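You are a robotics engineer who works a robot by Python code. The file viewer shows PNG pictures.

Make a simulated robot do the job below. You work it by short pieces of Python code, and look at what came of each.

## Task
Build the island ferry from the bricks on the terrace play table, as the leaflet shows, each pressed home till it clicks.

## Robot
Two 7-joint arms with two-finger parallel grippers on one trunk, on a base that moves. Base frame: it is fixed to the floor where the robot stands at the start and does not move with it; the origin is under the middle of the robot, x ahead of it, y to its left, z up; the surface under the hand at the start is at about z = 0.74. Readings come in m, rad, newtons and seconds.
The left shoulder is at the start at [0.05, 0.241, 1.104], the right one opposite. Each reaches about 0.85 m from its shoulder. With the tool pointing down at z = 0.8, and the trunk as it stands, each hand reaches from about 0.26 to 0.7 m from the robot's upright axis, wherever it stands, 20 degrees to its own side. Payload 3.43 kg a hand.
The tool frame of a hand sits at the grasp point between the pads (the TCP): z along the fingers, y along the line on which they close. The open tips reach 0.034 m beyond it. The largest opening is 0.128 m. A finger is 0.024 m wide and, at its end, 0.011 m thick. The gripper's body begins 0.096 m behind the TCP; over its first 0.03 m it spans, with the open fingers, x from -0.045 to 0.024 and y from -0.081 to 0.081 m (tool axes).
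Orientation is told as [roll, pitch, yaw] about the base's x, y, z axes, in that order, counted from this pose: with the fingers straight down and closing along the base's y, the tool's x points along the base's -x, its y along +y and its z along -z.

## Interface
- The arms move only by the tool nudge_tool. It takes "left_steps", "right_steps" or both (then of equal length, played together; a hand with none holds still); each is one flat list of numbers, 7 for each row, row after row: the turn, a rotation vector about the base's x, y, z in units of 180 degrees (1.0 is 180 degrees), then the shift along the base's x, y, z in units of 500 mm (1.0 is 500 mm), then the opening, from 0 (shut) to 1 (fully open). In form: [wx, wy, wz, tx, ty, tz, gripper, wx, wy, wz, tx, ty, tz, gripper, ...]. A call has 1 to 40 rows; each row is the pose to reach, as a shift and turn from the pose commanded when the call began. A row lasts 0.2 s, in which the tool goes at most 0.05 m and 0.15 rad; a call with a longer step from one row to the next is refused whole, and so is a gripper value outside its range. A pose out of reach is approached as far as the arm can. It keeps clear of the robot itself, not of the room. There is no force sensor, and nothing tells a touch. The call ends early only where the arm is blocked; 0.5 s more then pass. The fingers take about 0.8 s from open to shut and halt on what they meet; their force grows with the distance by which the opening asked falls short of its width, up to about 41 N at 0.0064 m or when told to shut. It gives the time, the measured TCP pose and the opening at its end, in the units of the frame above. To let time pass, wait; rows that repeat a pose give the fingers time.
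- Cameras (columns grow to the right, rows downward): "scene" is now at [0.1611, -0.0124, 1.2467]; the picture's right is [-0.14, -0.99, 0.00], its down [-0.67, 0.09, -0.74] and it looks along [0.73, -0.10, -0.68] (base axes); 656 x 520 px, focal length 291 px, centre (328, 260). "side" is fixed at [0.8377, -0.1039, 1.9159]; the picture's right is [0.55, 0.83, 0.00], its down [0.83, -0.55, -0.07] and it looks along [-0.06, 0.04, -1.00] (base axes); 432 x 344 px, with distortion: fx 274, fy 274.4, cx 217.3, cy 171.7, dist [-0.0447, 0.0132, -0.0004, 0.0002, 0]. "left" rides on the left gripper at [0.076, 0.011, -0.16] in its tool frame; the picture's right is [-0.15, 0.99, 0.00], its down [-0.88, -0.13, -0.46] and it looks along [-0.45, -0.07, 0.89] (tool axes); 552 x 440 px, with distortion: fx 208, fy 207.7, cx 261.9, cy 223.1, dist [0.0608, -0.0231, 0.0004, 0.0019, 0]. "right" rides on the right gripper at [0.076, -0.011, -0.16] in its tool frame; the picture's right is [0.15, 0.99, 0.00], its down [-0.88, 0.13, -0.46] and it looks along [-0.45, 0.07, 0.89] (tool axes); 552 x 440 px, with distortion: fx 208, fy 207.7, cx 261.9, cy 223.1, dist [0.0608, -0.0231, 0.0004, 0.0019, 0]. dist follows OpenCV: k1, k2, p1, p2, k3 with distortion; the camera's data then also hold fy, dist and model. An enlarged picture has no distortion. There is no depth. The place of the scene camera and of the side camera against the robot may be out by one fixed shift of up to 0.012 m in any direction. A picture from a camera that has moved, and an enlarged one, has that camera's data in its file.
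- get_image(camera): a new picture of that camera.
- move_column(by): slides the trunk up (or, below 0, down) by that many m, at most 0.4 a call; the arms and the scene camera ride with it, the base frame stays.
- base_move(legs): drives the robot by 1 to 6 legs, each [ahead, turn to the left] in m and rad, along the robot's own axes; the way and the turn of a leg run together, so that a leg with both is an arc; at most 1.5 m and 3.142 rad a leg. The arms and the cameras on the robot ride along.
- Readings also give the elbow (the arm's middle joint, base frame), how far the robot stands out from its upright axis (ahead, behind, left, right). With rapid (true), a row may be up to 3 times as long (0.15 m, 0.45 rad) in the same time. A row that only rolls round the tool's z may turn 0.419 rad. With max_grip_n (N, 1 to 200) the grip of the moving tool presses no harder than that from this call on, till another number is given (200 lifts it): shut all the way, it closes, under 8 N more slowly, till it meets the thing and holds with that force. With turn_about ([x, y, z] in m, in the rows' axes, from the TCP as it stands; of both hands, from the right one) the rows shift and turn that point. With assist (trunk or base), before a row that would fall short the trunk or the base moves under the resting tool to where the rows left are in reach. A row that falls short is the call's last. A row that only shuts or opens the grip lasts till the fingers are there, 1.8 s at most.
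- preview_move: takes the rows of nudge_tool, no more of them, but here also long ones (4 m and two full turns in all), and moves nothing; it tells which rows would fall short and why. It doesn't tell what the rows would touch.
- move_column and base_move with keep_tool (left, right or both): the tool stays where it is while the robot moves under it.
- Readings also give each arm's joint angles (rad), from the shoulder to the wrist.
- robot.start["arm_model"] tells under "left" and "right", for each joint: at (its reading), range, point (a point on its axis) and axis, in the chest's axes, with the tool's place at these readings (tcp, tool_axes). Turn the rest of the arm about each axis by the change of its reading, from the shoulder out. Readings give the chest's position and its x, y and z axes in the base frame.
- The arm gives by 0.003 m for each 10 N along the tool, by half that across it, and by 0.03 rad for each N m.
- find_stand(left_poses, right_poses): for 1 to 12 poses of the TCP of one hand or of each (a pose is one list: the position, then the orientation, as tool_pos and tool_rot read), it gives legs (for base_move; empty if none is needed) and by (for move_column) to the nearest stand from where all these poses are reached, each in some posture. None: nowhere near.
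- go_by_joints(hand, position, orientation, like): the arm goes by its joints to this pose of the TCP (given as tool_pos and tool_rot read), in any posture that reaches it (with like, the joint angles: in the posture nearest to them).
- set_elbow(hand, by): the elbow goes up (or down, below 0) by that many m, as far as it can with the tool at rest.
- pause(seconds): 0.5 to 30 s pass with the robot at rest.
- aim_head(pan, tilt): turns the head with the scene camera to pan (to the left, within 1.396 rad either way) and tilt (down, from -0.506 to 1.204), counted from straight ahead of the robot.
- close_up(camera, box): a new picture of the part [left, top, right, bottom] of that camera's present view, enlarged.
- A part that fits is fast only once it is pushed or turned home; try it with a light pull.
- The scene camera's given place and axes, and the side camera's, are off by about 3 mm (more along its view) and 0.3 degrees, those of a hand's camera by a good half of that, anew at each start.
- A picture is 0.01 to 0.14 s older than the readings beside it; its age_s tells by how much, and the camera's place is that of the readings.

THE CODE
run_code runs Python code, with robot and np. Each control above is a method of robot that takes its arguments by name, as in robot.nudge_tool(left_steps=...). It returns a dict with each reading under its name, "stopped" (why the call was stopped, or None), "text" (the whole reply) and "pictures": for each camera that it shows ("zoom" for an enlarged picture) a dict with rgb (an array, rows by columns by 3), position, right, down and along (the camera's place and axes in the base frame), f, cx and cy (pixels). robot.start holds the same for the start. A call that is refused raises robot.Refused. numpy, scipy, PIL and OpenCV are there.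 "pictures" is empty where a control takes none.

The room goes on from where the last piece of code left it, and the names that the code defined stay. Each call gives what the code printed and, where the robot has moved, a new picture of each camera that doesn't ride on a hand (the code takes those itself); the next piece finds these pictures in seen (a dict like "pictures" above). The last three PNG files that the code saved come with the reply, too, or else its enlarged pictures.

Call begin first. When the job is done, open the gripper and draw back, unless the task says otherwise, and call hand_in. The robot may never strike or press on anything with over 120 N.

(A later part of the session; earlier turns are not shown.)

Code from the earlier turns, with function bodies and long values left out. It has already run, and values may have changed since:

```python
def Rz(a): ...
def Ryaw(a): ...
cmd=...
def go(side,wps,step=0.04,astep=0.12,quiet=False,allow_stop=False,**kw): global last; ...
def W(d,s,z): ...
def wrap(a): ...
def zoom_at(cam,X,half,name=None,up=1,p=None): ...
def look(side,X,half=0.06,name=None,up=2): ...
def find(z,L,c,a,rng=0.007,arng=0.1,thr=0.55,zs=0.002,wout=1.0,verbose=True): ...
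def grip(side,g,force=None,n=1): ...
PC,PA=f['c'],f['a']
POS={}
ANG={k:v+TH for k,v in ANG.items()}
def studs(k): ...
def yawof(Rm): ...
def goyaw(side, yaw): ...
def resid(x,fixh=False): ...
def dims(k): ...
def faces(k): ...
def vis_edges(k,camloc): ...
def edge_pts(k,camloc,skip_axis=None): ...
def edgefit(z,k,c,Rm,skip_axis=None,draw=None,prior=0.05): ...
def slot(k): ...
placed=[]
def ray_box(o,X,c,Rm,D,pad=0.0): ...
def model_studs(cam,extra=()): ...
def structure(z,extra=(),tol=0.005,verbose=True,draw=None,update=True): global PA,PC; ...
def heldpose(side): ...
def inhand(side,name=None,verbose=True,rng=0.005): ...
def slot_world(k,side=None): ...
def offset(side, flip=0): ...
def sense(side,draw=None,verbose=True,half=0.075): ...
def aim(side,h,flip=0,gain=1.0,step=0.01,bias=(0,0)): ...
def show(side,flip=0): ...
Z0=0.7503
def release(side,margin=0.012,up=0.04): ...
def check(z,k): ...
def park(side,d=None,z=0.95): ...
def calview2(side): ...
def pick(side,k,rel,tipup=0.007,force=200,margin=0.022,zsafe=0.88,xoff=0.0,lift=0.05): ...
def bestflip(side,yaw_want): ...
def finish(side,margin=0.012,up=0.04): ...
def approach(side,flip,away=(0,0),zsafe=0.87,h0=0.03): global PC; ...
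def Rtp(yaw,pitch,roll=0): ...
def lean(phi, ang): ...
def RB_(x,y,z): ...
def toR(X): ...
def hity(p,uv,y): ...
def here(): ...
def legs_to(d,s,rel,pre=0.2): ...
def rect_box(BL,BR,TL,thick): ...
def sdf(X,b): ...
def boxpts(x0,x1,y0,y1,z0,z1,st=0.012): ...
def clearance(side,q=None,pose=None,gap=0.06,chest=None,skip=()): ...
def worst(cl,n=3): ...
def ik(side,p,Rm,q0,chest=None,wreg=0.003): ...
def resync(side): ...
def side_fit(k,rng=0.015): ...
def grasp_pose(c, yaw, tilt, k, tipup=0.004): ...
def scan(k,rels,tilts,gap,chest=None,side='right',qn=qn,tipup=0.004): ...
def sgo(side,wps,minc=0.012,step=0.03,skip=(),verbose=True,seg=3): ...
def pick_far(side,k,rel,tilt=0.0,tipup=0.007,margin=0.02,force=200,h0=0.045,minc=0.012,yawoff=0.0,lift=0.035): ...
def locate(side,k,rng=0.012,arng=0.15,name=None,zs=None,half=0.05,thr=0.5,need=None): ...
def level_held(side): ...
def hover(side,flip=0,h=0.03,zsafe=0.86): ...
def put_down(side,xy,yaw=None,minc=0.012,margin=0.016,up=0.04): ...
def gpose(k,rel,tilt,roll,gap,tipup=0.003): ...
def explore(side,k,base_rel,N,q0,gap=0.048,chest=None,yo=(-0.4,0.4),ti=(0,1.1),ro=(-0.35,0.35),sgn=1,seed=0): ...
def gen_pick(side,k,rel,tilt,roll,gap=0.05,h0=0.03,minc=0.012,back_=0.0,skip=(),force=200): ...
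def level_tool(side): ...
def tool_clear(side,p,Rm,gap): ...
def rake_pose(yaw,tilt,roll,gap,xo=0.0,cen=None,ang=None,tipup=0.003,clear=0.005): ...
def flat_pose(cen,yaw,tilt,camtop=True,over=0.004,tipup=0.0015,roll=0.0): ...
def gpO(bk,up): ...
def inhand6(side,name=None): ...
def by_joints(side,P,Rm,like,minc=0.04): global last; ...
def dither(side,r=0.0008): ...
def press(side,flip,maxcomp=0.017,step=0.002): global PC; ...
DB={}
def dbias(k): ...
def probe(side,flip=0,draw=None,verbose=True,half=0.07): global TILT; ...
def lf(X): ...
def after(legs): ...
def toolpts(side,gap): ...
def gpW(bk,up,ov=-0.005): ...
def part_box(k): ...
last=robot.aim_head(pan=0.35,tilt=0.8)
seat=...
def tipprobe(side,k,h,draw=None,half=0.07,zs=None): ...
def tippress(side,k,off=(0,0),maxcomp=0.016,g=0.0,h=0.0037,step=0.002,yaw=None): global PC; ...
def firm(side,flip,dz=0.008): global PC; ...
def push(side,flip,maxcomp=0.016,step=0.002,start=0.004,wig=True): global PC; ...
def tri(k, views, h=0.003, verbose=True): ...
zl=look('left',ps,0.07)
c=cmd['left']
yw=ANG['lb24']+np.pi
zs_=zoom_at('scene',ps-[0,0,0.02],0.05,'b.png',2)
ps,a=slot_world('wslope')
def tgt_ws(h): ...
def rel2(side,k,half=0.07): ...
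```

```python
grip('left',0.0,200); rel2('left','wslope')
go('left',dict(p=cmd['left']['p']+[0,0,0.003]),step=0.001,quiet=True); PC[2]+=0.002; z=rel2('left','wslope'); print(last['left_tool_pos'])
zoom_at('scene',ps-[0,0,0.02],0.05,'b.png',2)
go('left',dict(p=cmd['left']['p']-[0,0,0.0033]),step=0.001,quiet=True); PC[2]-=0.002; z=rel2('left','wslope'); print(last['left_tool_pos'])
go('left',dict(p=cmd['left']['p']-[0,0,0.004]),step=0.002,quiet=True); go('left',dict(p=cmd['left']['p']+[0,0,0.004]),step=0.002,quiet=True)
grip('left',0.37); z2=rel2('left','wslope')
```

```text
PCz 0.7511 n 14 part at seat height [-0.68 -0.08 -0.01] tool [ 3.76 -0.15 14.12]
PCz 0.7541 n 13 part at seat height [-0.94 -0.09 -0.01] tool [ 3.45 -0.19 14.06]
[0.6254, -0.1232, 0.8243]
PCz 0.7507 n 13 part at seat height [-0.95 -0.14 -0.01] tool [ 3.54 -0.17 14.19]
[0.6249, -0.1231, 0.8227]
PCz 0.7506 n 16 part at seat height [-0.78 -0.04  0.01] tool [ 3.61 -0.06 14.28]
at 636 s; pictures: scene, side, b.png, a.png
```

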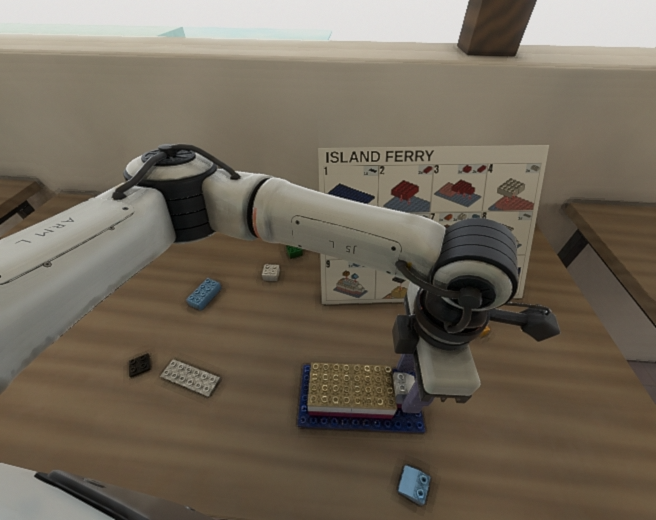

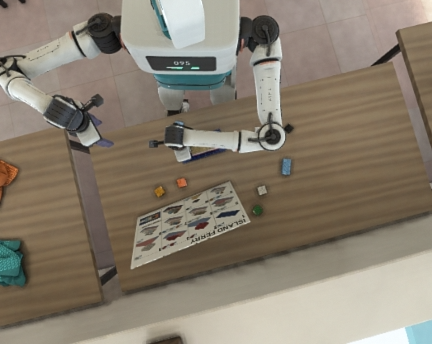

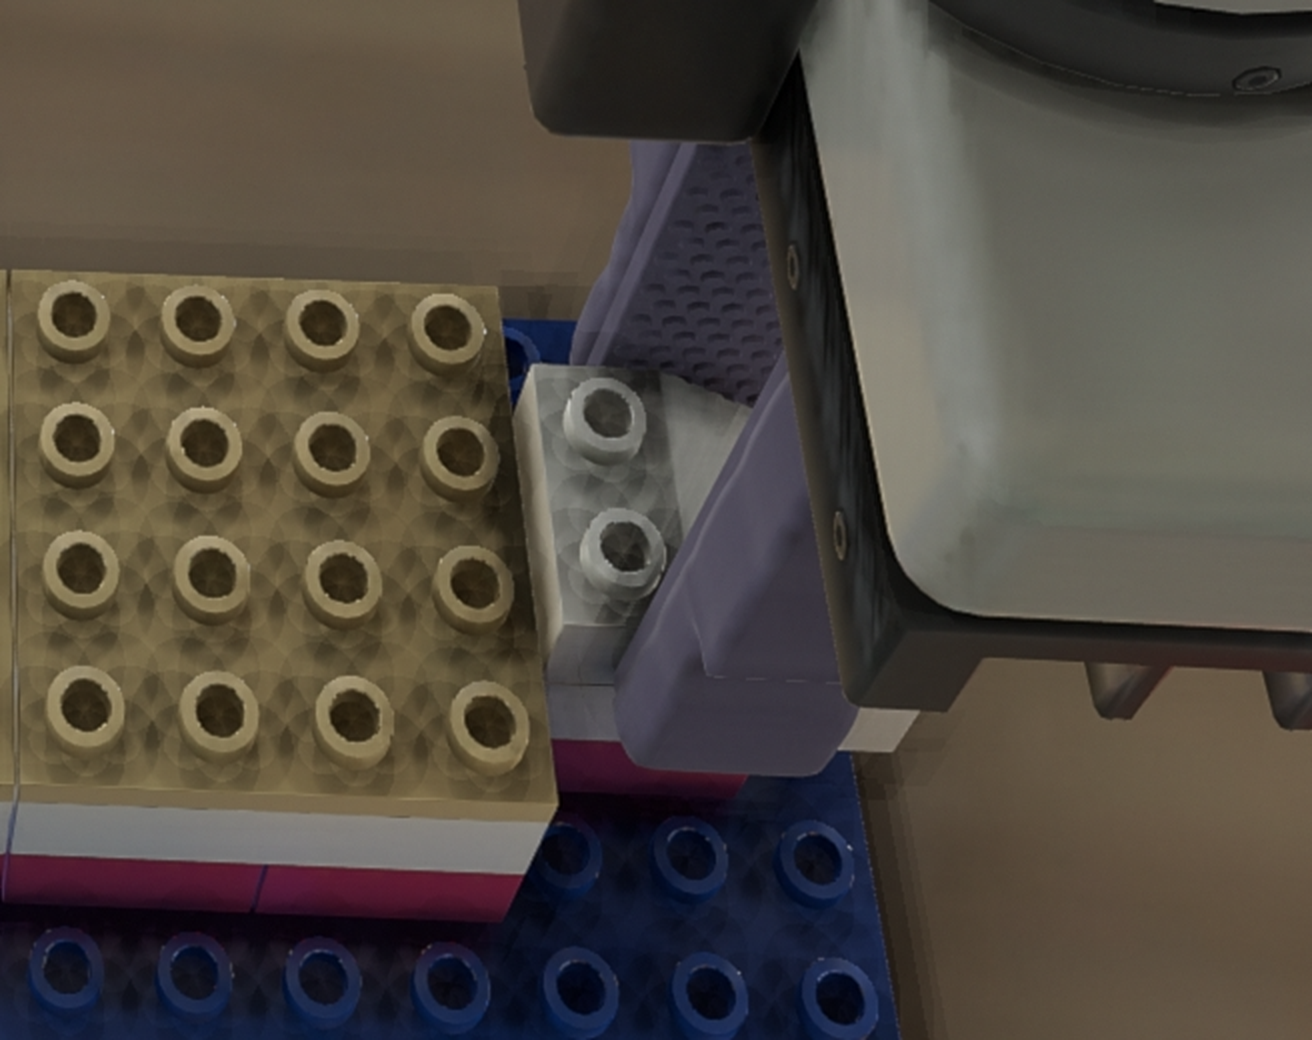

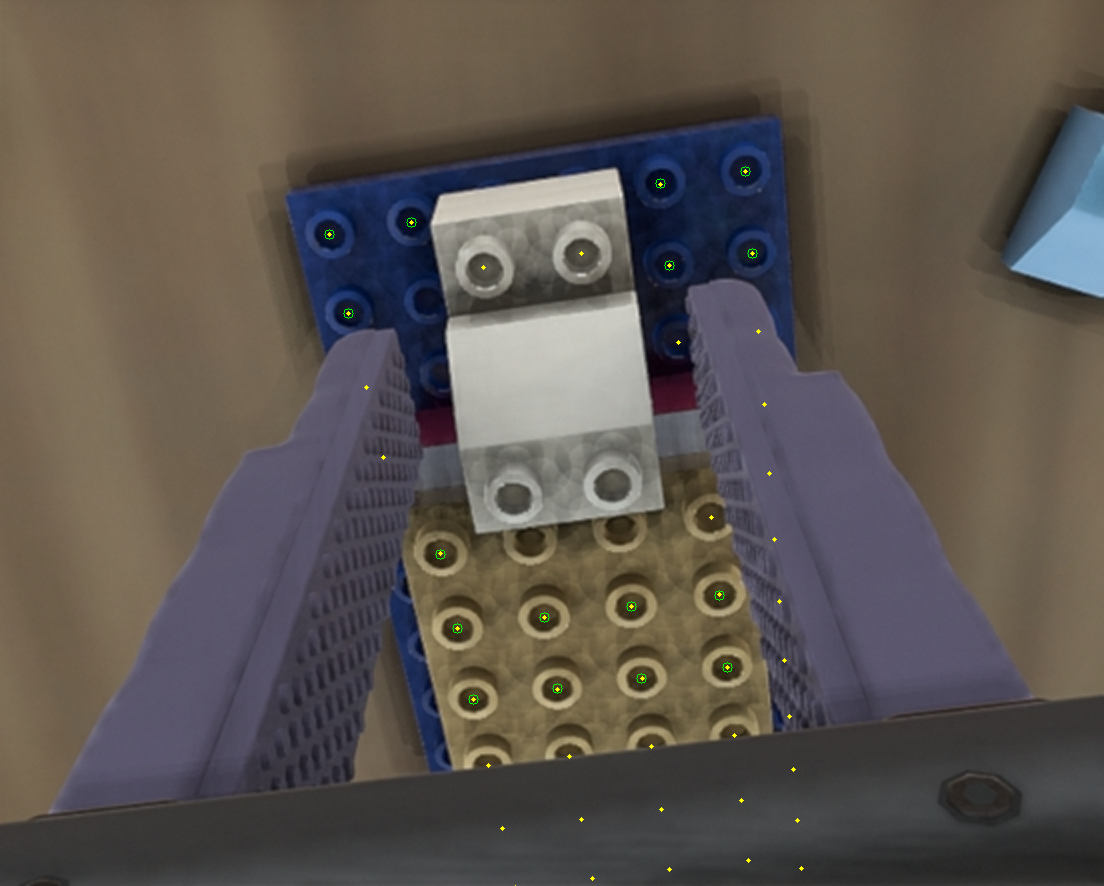

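```python
z=rel2('left','wslope')
go('left',dict(p=cmd['left']['p']+Rz(PA)@np.array([0.011,0,-0.0015])),step=0.006,quiet=True); rel2('left','wslope')
grip('left',0.0,200); print(last['left_finger_gap']); rel2('left','wslope')
for i in range(2):
    go('left',dict(p=cmd['left']['p']-[0,0,0.0035]),quiet=True); PC[2]-=0.0033; rel2('left','wslope')
go('left',dict(p=cmd['left']['p']+[0,0,0.0067]),step=0.005,quiet=True); PC[2]+=0.0067
grip('left',0.37); z2=rel2('left','wslope')
go('left',dict(p=cmd['left']['p']+[0,0,0.07]),step=0.02,quiet=True); PC[2]=Z0
c=cmd['left']; yw=ANG['lb24']+np.pi
sgo('left',[dict(p=W(0.70,0.42,0.89),R=Ryaw(2.0)),dict(p=POS['lb24']+[0,0,0.08],R=Ryaw(yw),g=0.42)],step=0.045,seg=5)
zs_=zoom_at('scene',ps-[0,0,0.02],0.05,'b.png',2)
```

```text
PCz 0.7507 n 16 part at seat height [-0.78 -0.07  0.01] tool [ 3.56 -0.1  14.19]
PCz 0.7513 n 14 part at seat height [-0.9  -0.1  -0.01] tool [13.92 -0.66 12.16]
0.0307
PCz 0.7515 n 12 part at seat height [-0.94 -0.1  -0.  ] tool [13.88 -0.23 11.89]
PCz 0.7480 n 12 part at seat height [-0.92 -0.09  0.01] tool [13.88 -0.23 11.87]
PCz 0.7446 n 12 part at seat height [-0.99 -0.05  0.01] tool [13.71 -0.14 11.81]
PCz 0.7511 n 15 part at seat height [-0.7  -0.08  0.01] tool [14.11 -0.17 11.98]
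left t 645.1 pos [0.9191 0.1948 0.8426] rpy [ 0.004 -0.008  2.449] err mm [-2.1  2.3 -1.6] mrad [ 2.  9. -4.] gap 0.0537 q [ 1.32  1.3  -1.38  1.82 -1.64  1.55  0.43] stop None
   least clearance (0.151, 'leaflet/finger') elbow [0.578 0.685 1.087] chest z 1.1094
at 645 s; pictures: scene, side, a.png, b.png
```

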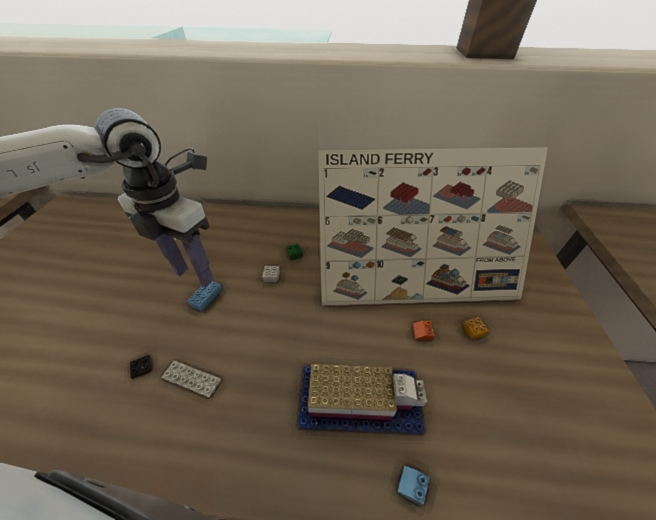

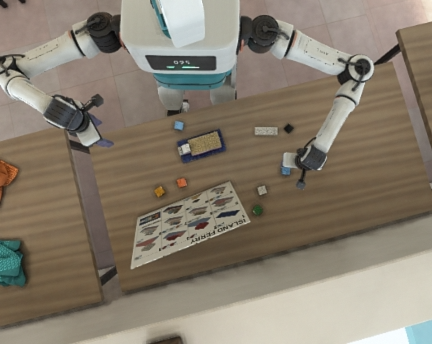

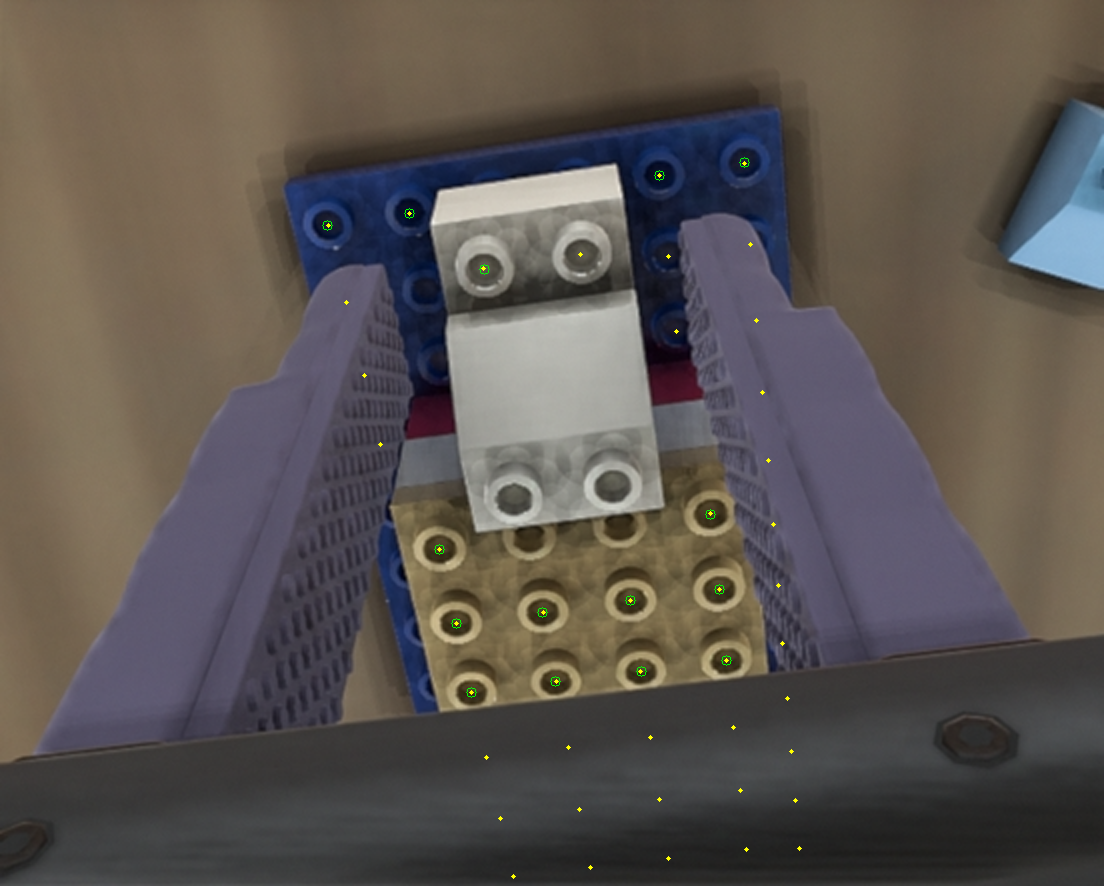

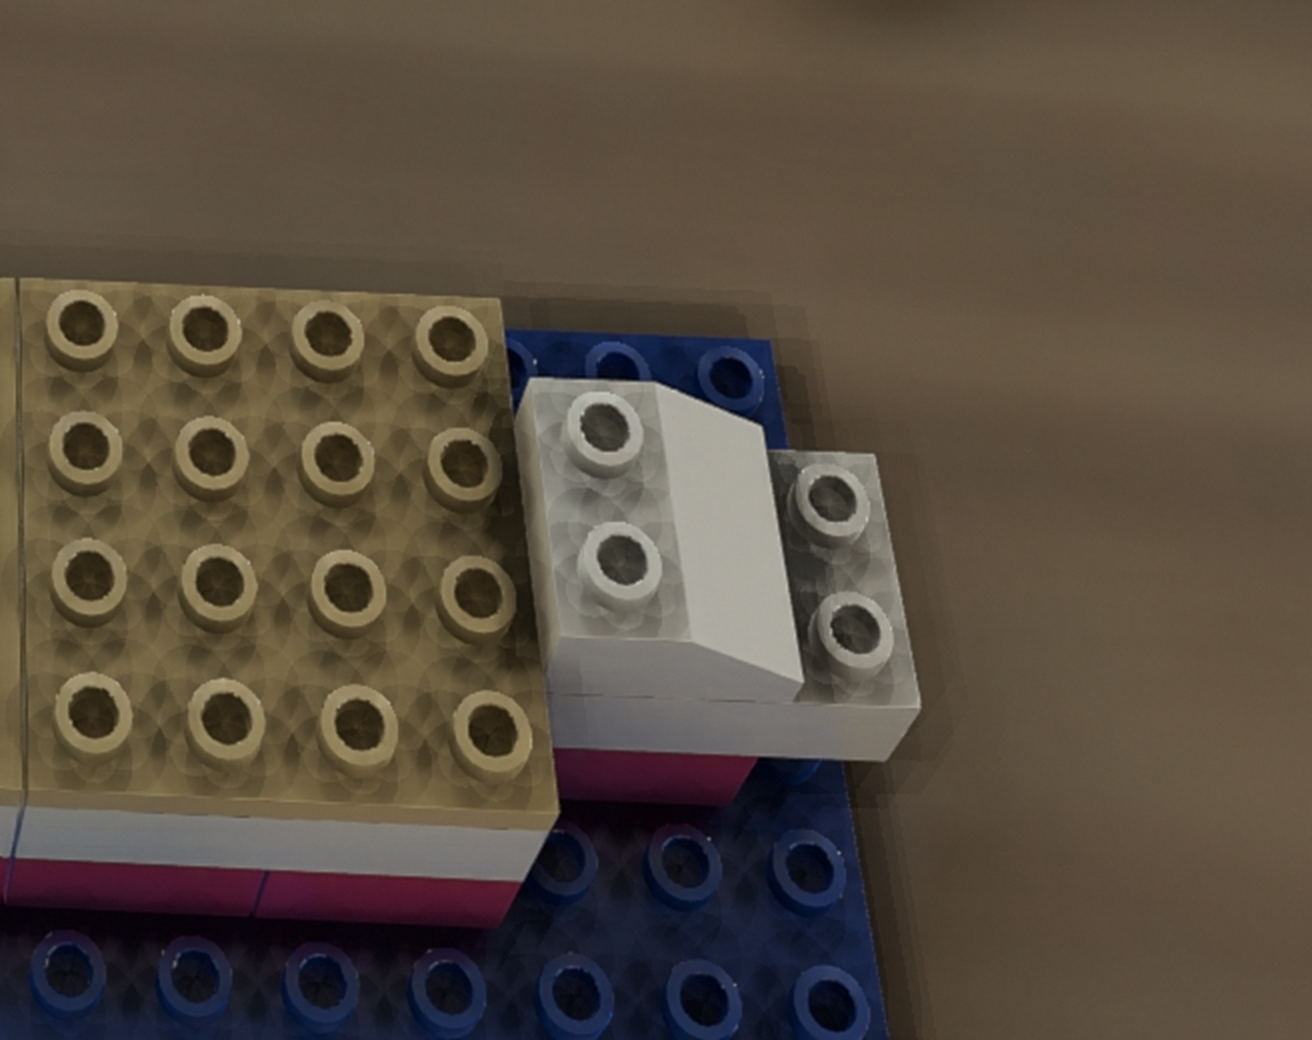

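```python
placed.append('wslope')
q0=np.array(last['left_joint angles'])
for rel in (0,np.pi/2,np.pi,-np.pi/2):
    p=POS['w22']+[0,0,0.018]; Rm=Ryaw(ANG['w22']+rel); q=q0.copy(); q[6]+=wrap(ANG['w22']+rel-yawof(cmd['left']['R']))
    q,e=ik('left',p,Rm,q); print(round(rel,2),round(e,4),q.round(2),worst(clearance('left',q,(p,Rm),gap=0.052),3))
```

```text
0 0.0 [ 1.29  0.82 -1.44  1.44 -1.75  1.48 -2.21] [('green/finger', 0.034), ('leaflet/body', 0.042), ('leaflet/finger', 0.062)]
1.57 0.0 [ 1.29  0.82 -1.44  1.44 -1.75  1.48 -0.64] [('leaflet/cam', 0.012), ('green/finger', 0.021), ('leaflet/wrist', 0.066)]
3.14 0.0 [ 1.29  0.82 -1.44  1.44 -1.75  1.48  0.93] [('green/finger', 0.034), ('leaflet/body', 0.042), ('leaflet/finger', 0.062)]
-1.57 0.0 [ 1.29  0.82 -1.44  1.44 -1.75  1.47  2.5 ] [('green/finger', 0.021), ('leaflet/body', 0.052), ('leaflet/wrist', 0.066)]
at 645 s; pictures: none, as the robot has not moved
```

```python
sgo('left',[dict(p=W(0.80,0.47,0.87),R=Ryaw(1.2)),dict(p=W(0.82,0.45,0.86),R=Ryaw(ANG['w22'])),dict(p=POS['w22']+[0,0,0.075],g=0.4)],step=0.045,seg=5)
z,f=locate('left','w22',name='a.png',half=0.07)
pick('left','w22',0.0,tipup=0.0075,margin=0.018,zsafe=0.82,lift=0.045)
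```

```text
left t 652.9 pos [0.9456 0.0534 0.8379] rpy [ 0.002 -0.002 -0.285] err mm [ 0.5  2.3 -1.4] mrad [ 1. -2.  5.] gap 0.0513 q [ 1.37  0.85 -1.4   1.49 -1.7   1.59 -2.2 ] stop None
   least clearance (0.046, 'leaflet/body') elbow [0.671 0.584 1.071] chest z 1.1102
  found [0.9435 0.0485 0.7647] ds [0.874  0.3586] a -0.2939 n 4 / 4 rms px 0.04 minsc 0.82
left t 653.7 pos [0.944  0.0488 0.829 ] rpy [ 0.001 -0.004 -0.297] err mm [0.5 0.3 0.5] mrad [-0. -4. -3.] gap 0.0489 q [ 1.36  0.84 -1.4   1.49 -1.71  1.57 -2.2 ] stop None
  found [0.9439 0.0503 0.7632] ds [0.8738 0.3604] a -0.2872 n 4 / 4 rms px 0.04 minsc 0.87
  found [0.9436 0.0493 0.7641] ds [0.8739 0.3594] a -0.29 n 4 / 4 rms px 0.13 minsc 0.81
  found [0.9445 0.05   0.7635] ds [0.8745 0.3604] a -0.2918 n 4 / 4 rms px 0.21 minsc 0.83
  found [0.9449 0.0497 0.7636] ds [0.875  0.3603] a -0.2933 n 4 / 4 rms px 0.2 minsc 0.81
  in hand mm [-0.12  0.13 17.27] ring [-0.53  0.08 18.48] a -0.0034 -0.0024 n 4 tilt(tool x,y) [0.011 0.004] fit 0.18 0.78
gap 0.0303
left t 658.0 pos [0.9434 0.0506 0.828 ] rpy [ 0.    -0.002 -0.288] err mm [-0.9  0.7  0.7] mrad [-1. -2.  4.] gap 0.0303 q [ 1.35  0.84 -1.4   1.49 -1.72  1.57 -2.19] stop None
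  in hand mm [-0.36  0.09 17.31] ring [-0.57  0.01 18.2 ] a -0.0018 -0.0016 n 4 tilt(tool x,y) [0.005 0.004] fit 0.23 0.64
at 658 s; pictures: scene, side, a.png, c.png
```

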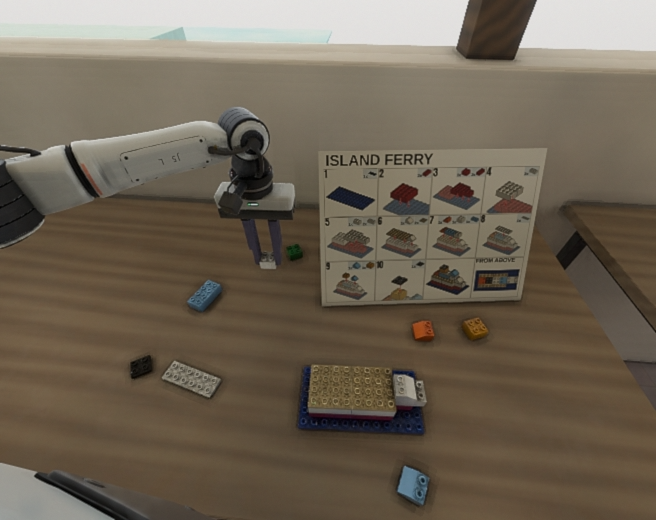

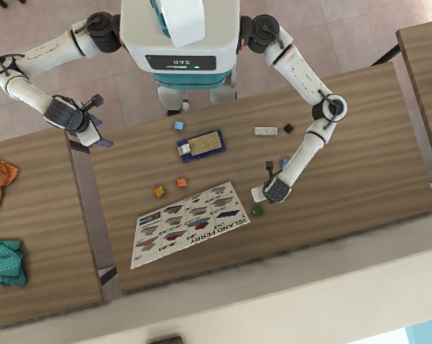

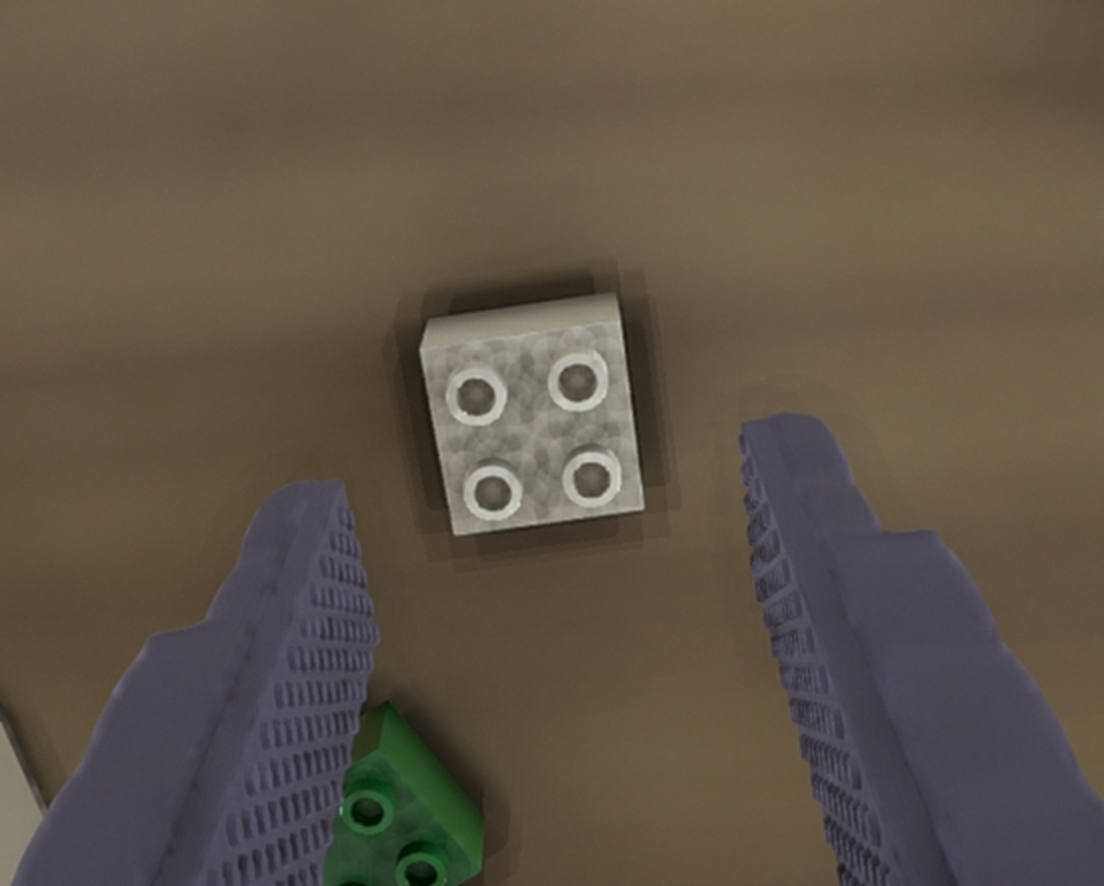

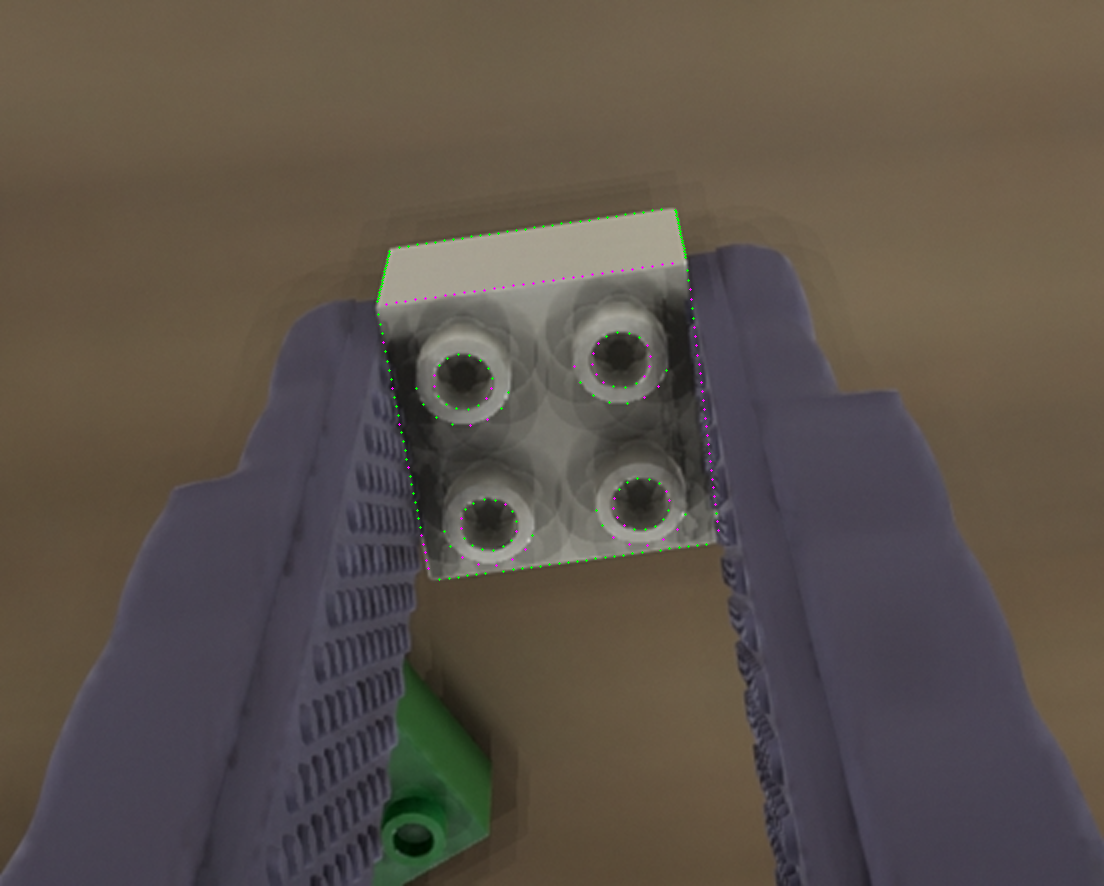

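```python
level_held('left'); DB['w22']=0.0005; PC[2]=Z0
sgo('left',[dict(p=W(0.80,0.42,0.86)),dict(p=W(0.68,0.34,0.90),R=Ryaw(0.7))],step=0.045,seg=5)
fl=bestflip('left',PA+np.pi); print(fl)
approach('left',fl,away=(-1.2,0),zsafe=0.895)
```

```text
left t 661.9 pos [0.7531 0.0968 0.8994] rpy [ 0.002 -0.009  0.7  ] err mm [-1.2  1.5 -0.6] mrad [ 7. -6.  0.] gap 0.0303 q [ 1.41  1.05 -1.32  2.29 -1.56  1.72 -0.6 ] stop None
   least clearance (0.138, 'leaflet/body') elbow [0.638 0.632 1.097] chest z 1.1162
3.141592653589793
left t 663.6 pos [ 0.6363 -0.0882  0.8592] rpy [-0.001 -0.005  1.28 ] err mm [-0.7  1.5 -2.4] mrad [ 5. -2. -2.] gap 0.0303 q [ 1.39  0.28 -1.46  1.94 -1.71  1.69  0.39] stop None
z 0.8616 rd 0.8592 | off [-0.15  0.71 28.93] yaw 0.0013 | hand [ 0.1  0.  16.9] | PCz 0.7518 n 27 e 0.26 tilt [-2. -6.]
z 0.8597 rd 0.8596 | off [-1.16 -0.07 27.37] yaw 0.0010 | hand [-0.1  0.  17.2] | PCz 0.7512 n 25 e 0.26 tilt [-1. -6.]
z 0.8413 rd 0.8408 | off [-0.83 -0.16  8.7 ] yaw 0.0004 | hand [-0.1 -0.  17.3] | PCz 0.7513 n 23 e 0.26 tilt [-2. -7.]
z 0.8394 rd 0.8382 | off [-0.97 -0.18  6.74] yaw 0.0002 | hand [-0.2 -0.  17.4] | PCz 0.7512 n 18 e 0.14 tilt [-5. -3.]
z 0.8389 rd 0.8380 | off [-0.12 -0.09  6.43] yaw 0.0003 | hand [-0.2 -0.  17.5] | PCz 0.7509 n 19 e 0.15 tilt [-6. -4.]
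at 666 s; pictures: scene, side, a.png
```

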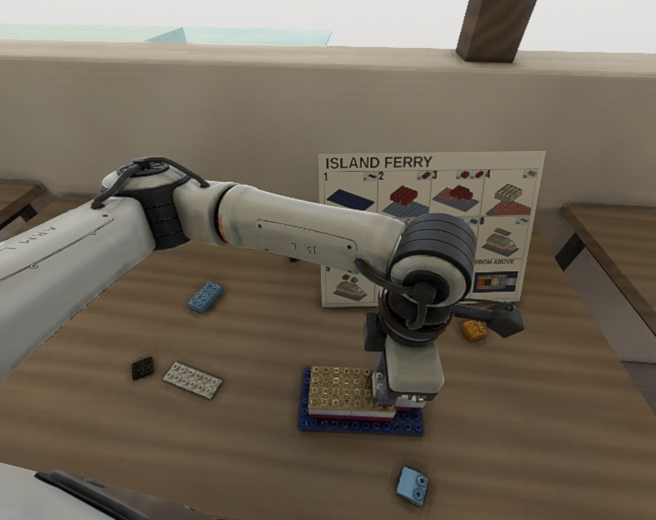

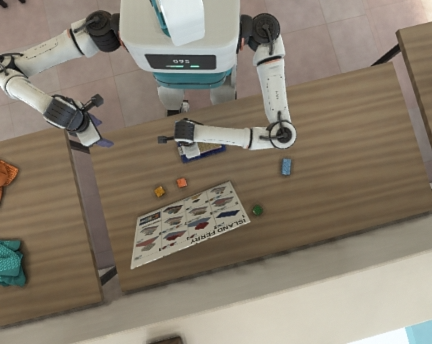

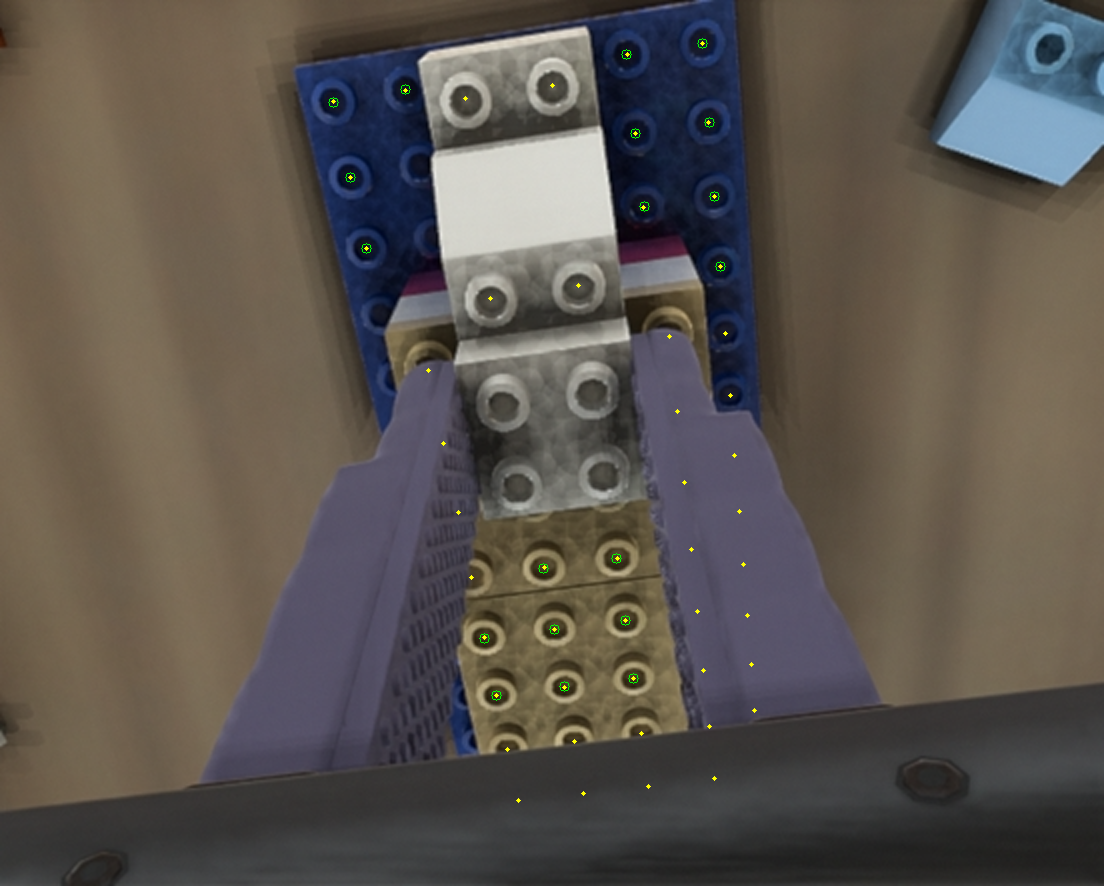

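```python
ck=press('left',fl,maxcomp=0.007)
```

```text
z 0.8356 rd 0.8347 | off [0.14 0.01 3.85] yaw 0.0002 | hand [-0.2 -0.1 17.5] | PCz 0.7503 n 22 e 0.17 tilt [-2. -4.]
z 0.8336 rd 0.8343 | off [0.16 0.02 3.58] yaw 0.0002 | hand [-0.2 -0.1 17.6] | PCz 0.7485 n 21 e 0.16 tilt [-2. -3.]
z 0.8316 rd 0.8353 | off [0.3  0.04 3.22] yaw 0.0005 | hand [-0.2 -0.1 17.5] | PCz 0.7469 n 23 e 0.19 tilt [-2. -2.]
  wiggle
z 0.8316 rd 0.8351 | off [0.29 0.06 3.04] yaw 0.0018 | hand [-0.2 -0.1 17.5] | PCz 0.7471 n 23 e 0.26 tilt [-4. -3.]
z 0.8296 rd 0.8323 | off [0.17 0.06 0.83] yaw 0.0002 | hand [-0.2 -0.1 17.5] | PCz 0.7473 n 21 e 0.19 tilt [-3. -4.]
z 0.8328 rd 0.8320 | off [0.18 0.03 0.54] yaw -0.0000 | hand [-0.2 -0.1 17.5] | PCz 0.7507 n 22 e 0.20 tilt [-3. -4.]
clicked True comp mm 3.6
at 671 s; pictures: scene, side, a.png
```

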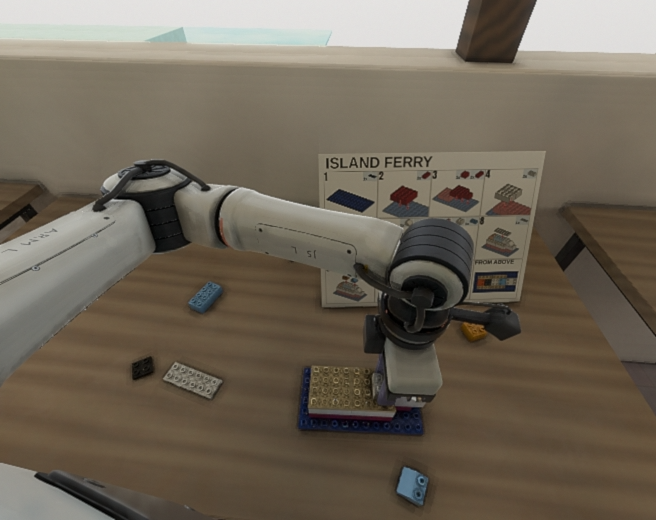

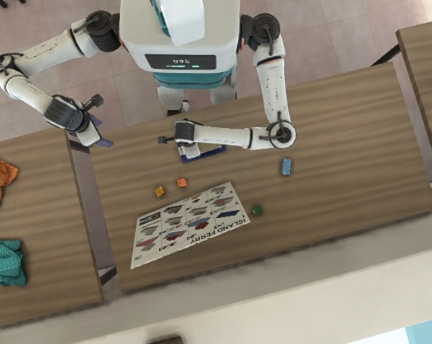

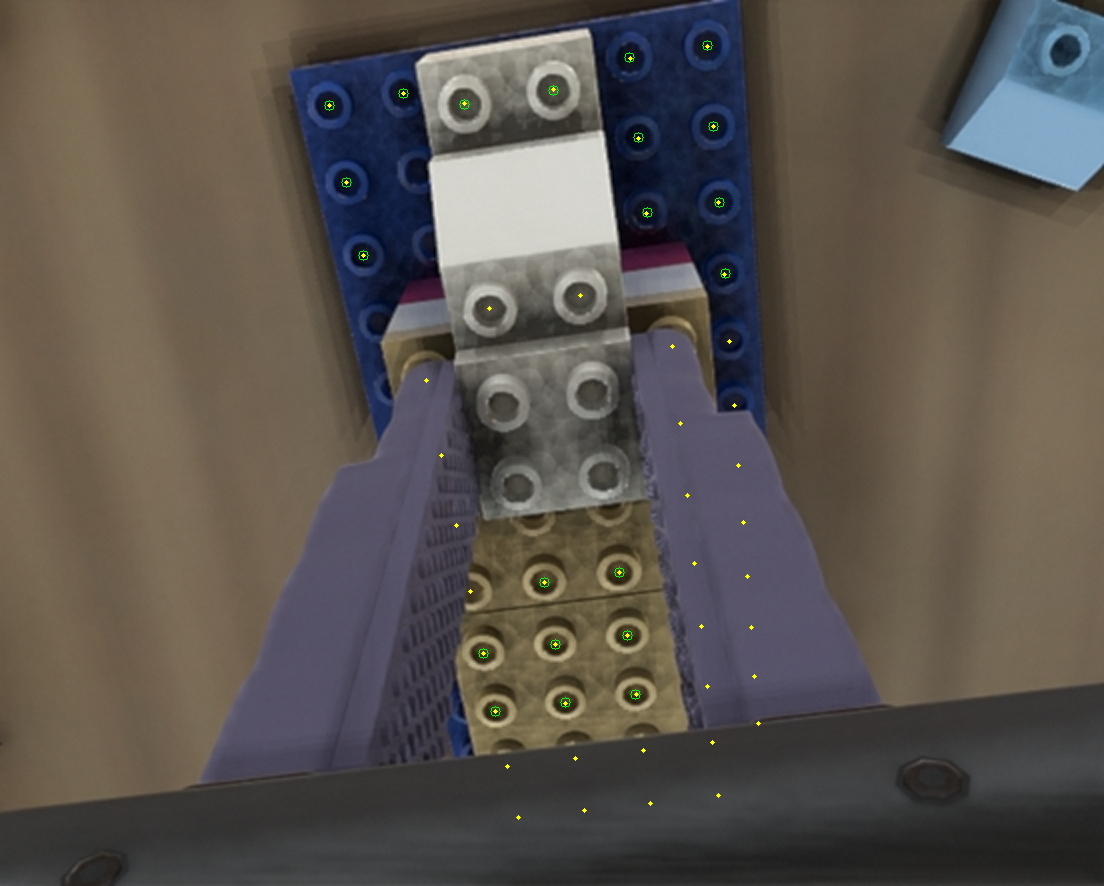

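```python
firm('left',fl,0.006); finish('left'); PC[2]=Z0
zl=look('left',slot_world('w22')[0],0.08)
c=cmd['left']; yw=ANG['lb24']+np.pi
sgo('left',[dict(p=[c['p'][0],c['p'][1],0.90]),dict(p=W(0.70,0.42,0.90),R=Ryaw(2.0)),dict(p=POS['lb24']+[0,0,0.075],R=Ryaw(yw),g=0.42)],step=0.045,seg=5)
zs_=zoom_at('scene',slot_world('w22')[0]-[0,0,0.02],0.05,'b.png',2)
tri('w22',[zs_,zl],h=0.0); tri('wslope',[zs_,zl],h=0.0,verbose=False)
pick('left','lb24',np.pi,tipup=0.0075,margin=0.02,zsafe=0.82,lift=0.045)
```

```text
z 0.8268 rd 0.8320 | off [0.19 0.03 0.55] yaw -0.0001 | hand [-0.2 -0.1 17.5] | PCz 0.7447 n 22 e 0.19 tilt [-2. -4.]
z 0.8328 rd 0.8320 | off [0.14 0.   0.5 ] yaw -0.0004 | hand [-0.2 -0.  17.5] | PCz 0.7507 n 21 e 0.20 tilt [-1. -5.]
  struct shift mm [-0.06 -0.75  0.42] da 0.0 n 35 / 39 / 49 e 0.17
check w22 [ 0.29 -0.06  0.77] yaw 0.0012 n 4
left t 677.3 pos [0.9192 0.1952 0.838 ] rpy [ 0.008 -0.007  2.447] err mm [-2.   2.7 -1.2] mrad [-2. 10. -6.] gap 0.0534 q [ 1.25  1.3  -1.31  1.82 -1.66  1.55  0.42] stop None
   least clearance (0.158, 'leaflet/finger') elbow [0.578 0.686 1.084] chest z 1.1105
  struct shift mm [-5.31  4.43  7.34] da -0.0066 n 24 / 29 / 51 e 0.24
   at [ 0.06 -0.   -0.1 ] ray [ 0.16  0.37 -0.91] yaw 0.0013
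  struct shift mm [-0.02 -0.06  0.92] da 0.0 n 40 / 44 / 53 e 0.18
   at [ 0.06 -0.02  0.13] ray [-0.32  0.05 -0.94] yaw 0.0002
tri w22 [ 0.03 -0.03  0.01]
tri wslope [-0.49 -0.01 -0.1 ]
left t 678.1 pos [0.9193 0.1951 0.8286] rpy [0.003 0.001 2.457] err mm [-1.9  2.6  0.1] mrad [-3.  1.  4.] gap 0.0519 q [ 1.23  1.3  -1.32  1.82 -1.67  1.52  0.44] stop None
  found [0.9218 0.1904 0.7632] ds [0.8065 0.4853] a -0.6918 n 8 / 8 rms px 0.07 minsc 0.85
  found [0.9212 0.1912 0.7634] ds [0.8056 0.4859] a -0.6861 n 8 / 8 rms px 0.06 minsc 0.83
  found [0.9209 0.1907 0.764 ] ds [0.8056 0.4853] a -0.6895 n 8 / 8 rms px 0.11 minsc 0.83
  in hand mm [ 0.23  0.62 17.81] ring [ 0.14  0.57 18.3 ] a 3.1377 3.1378 n 8 tilt(tool x,y) [0.003 0.002] fit 0.41 0.68
gap 0.0303
left t 681.8 pos [0.919  0.1926 0.8277] rpy [ 0.003 -0.004  2.454] err mm [-2.2  1.4  0.3] mrad [ 0.  5. -2.] gap 0.0303 q [ 1.23  1.29 -1.33  1.81 -1.68  1.51  0.44] stop None
  in hand mm [ 0.  -0.  17.9] ring [ 0.01 -0.03 18.09] a 3.1382 3.1376 n 8 tilt(tool x,y) [ 0.002 -0.001] fit 0.33 0.7
at 682 s; pictures: scene, side, a.png, b.png, c.png
```

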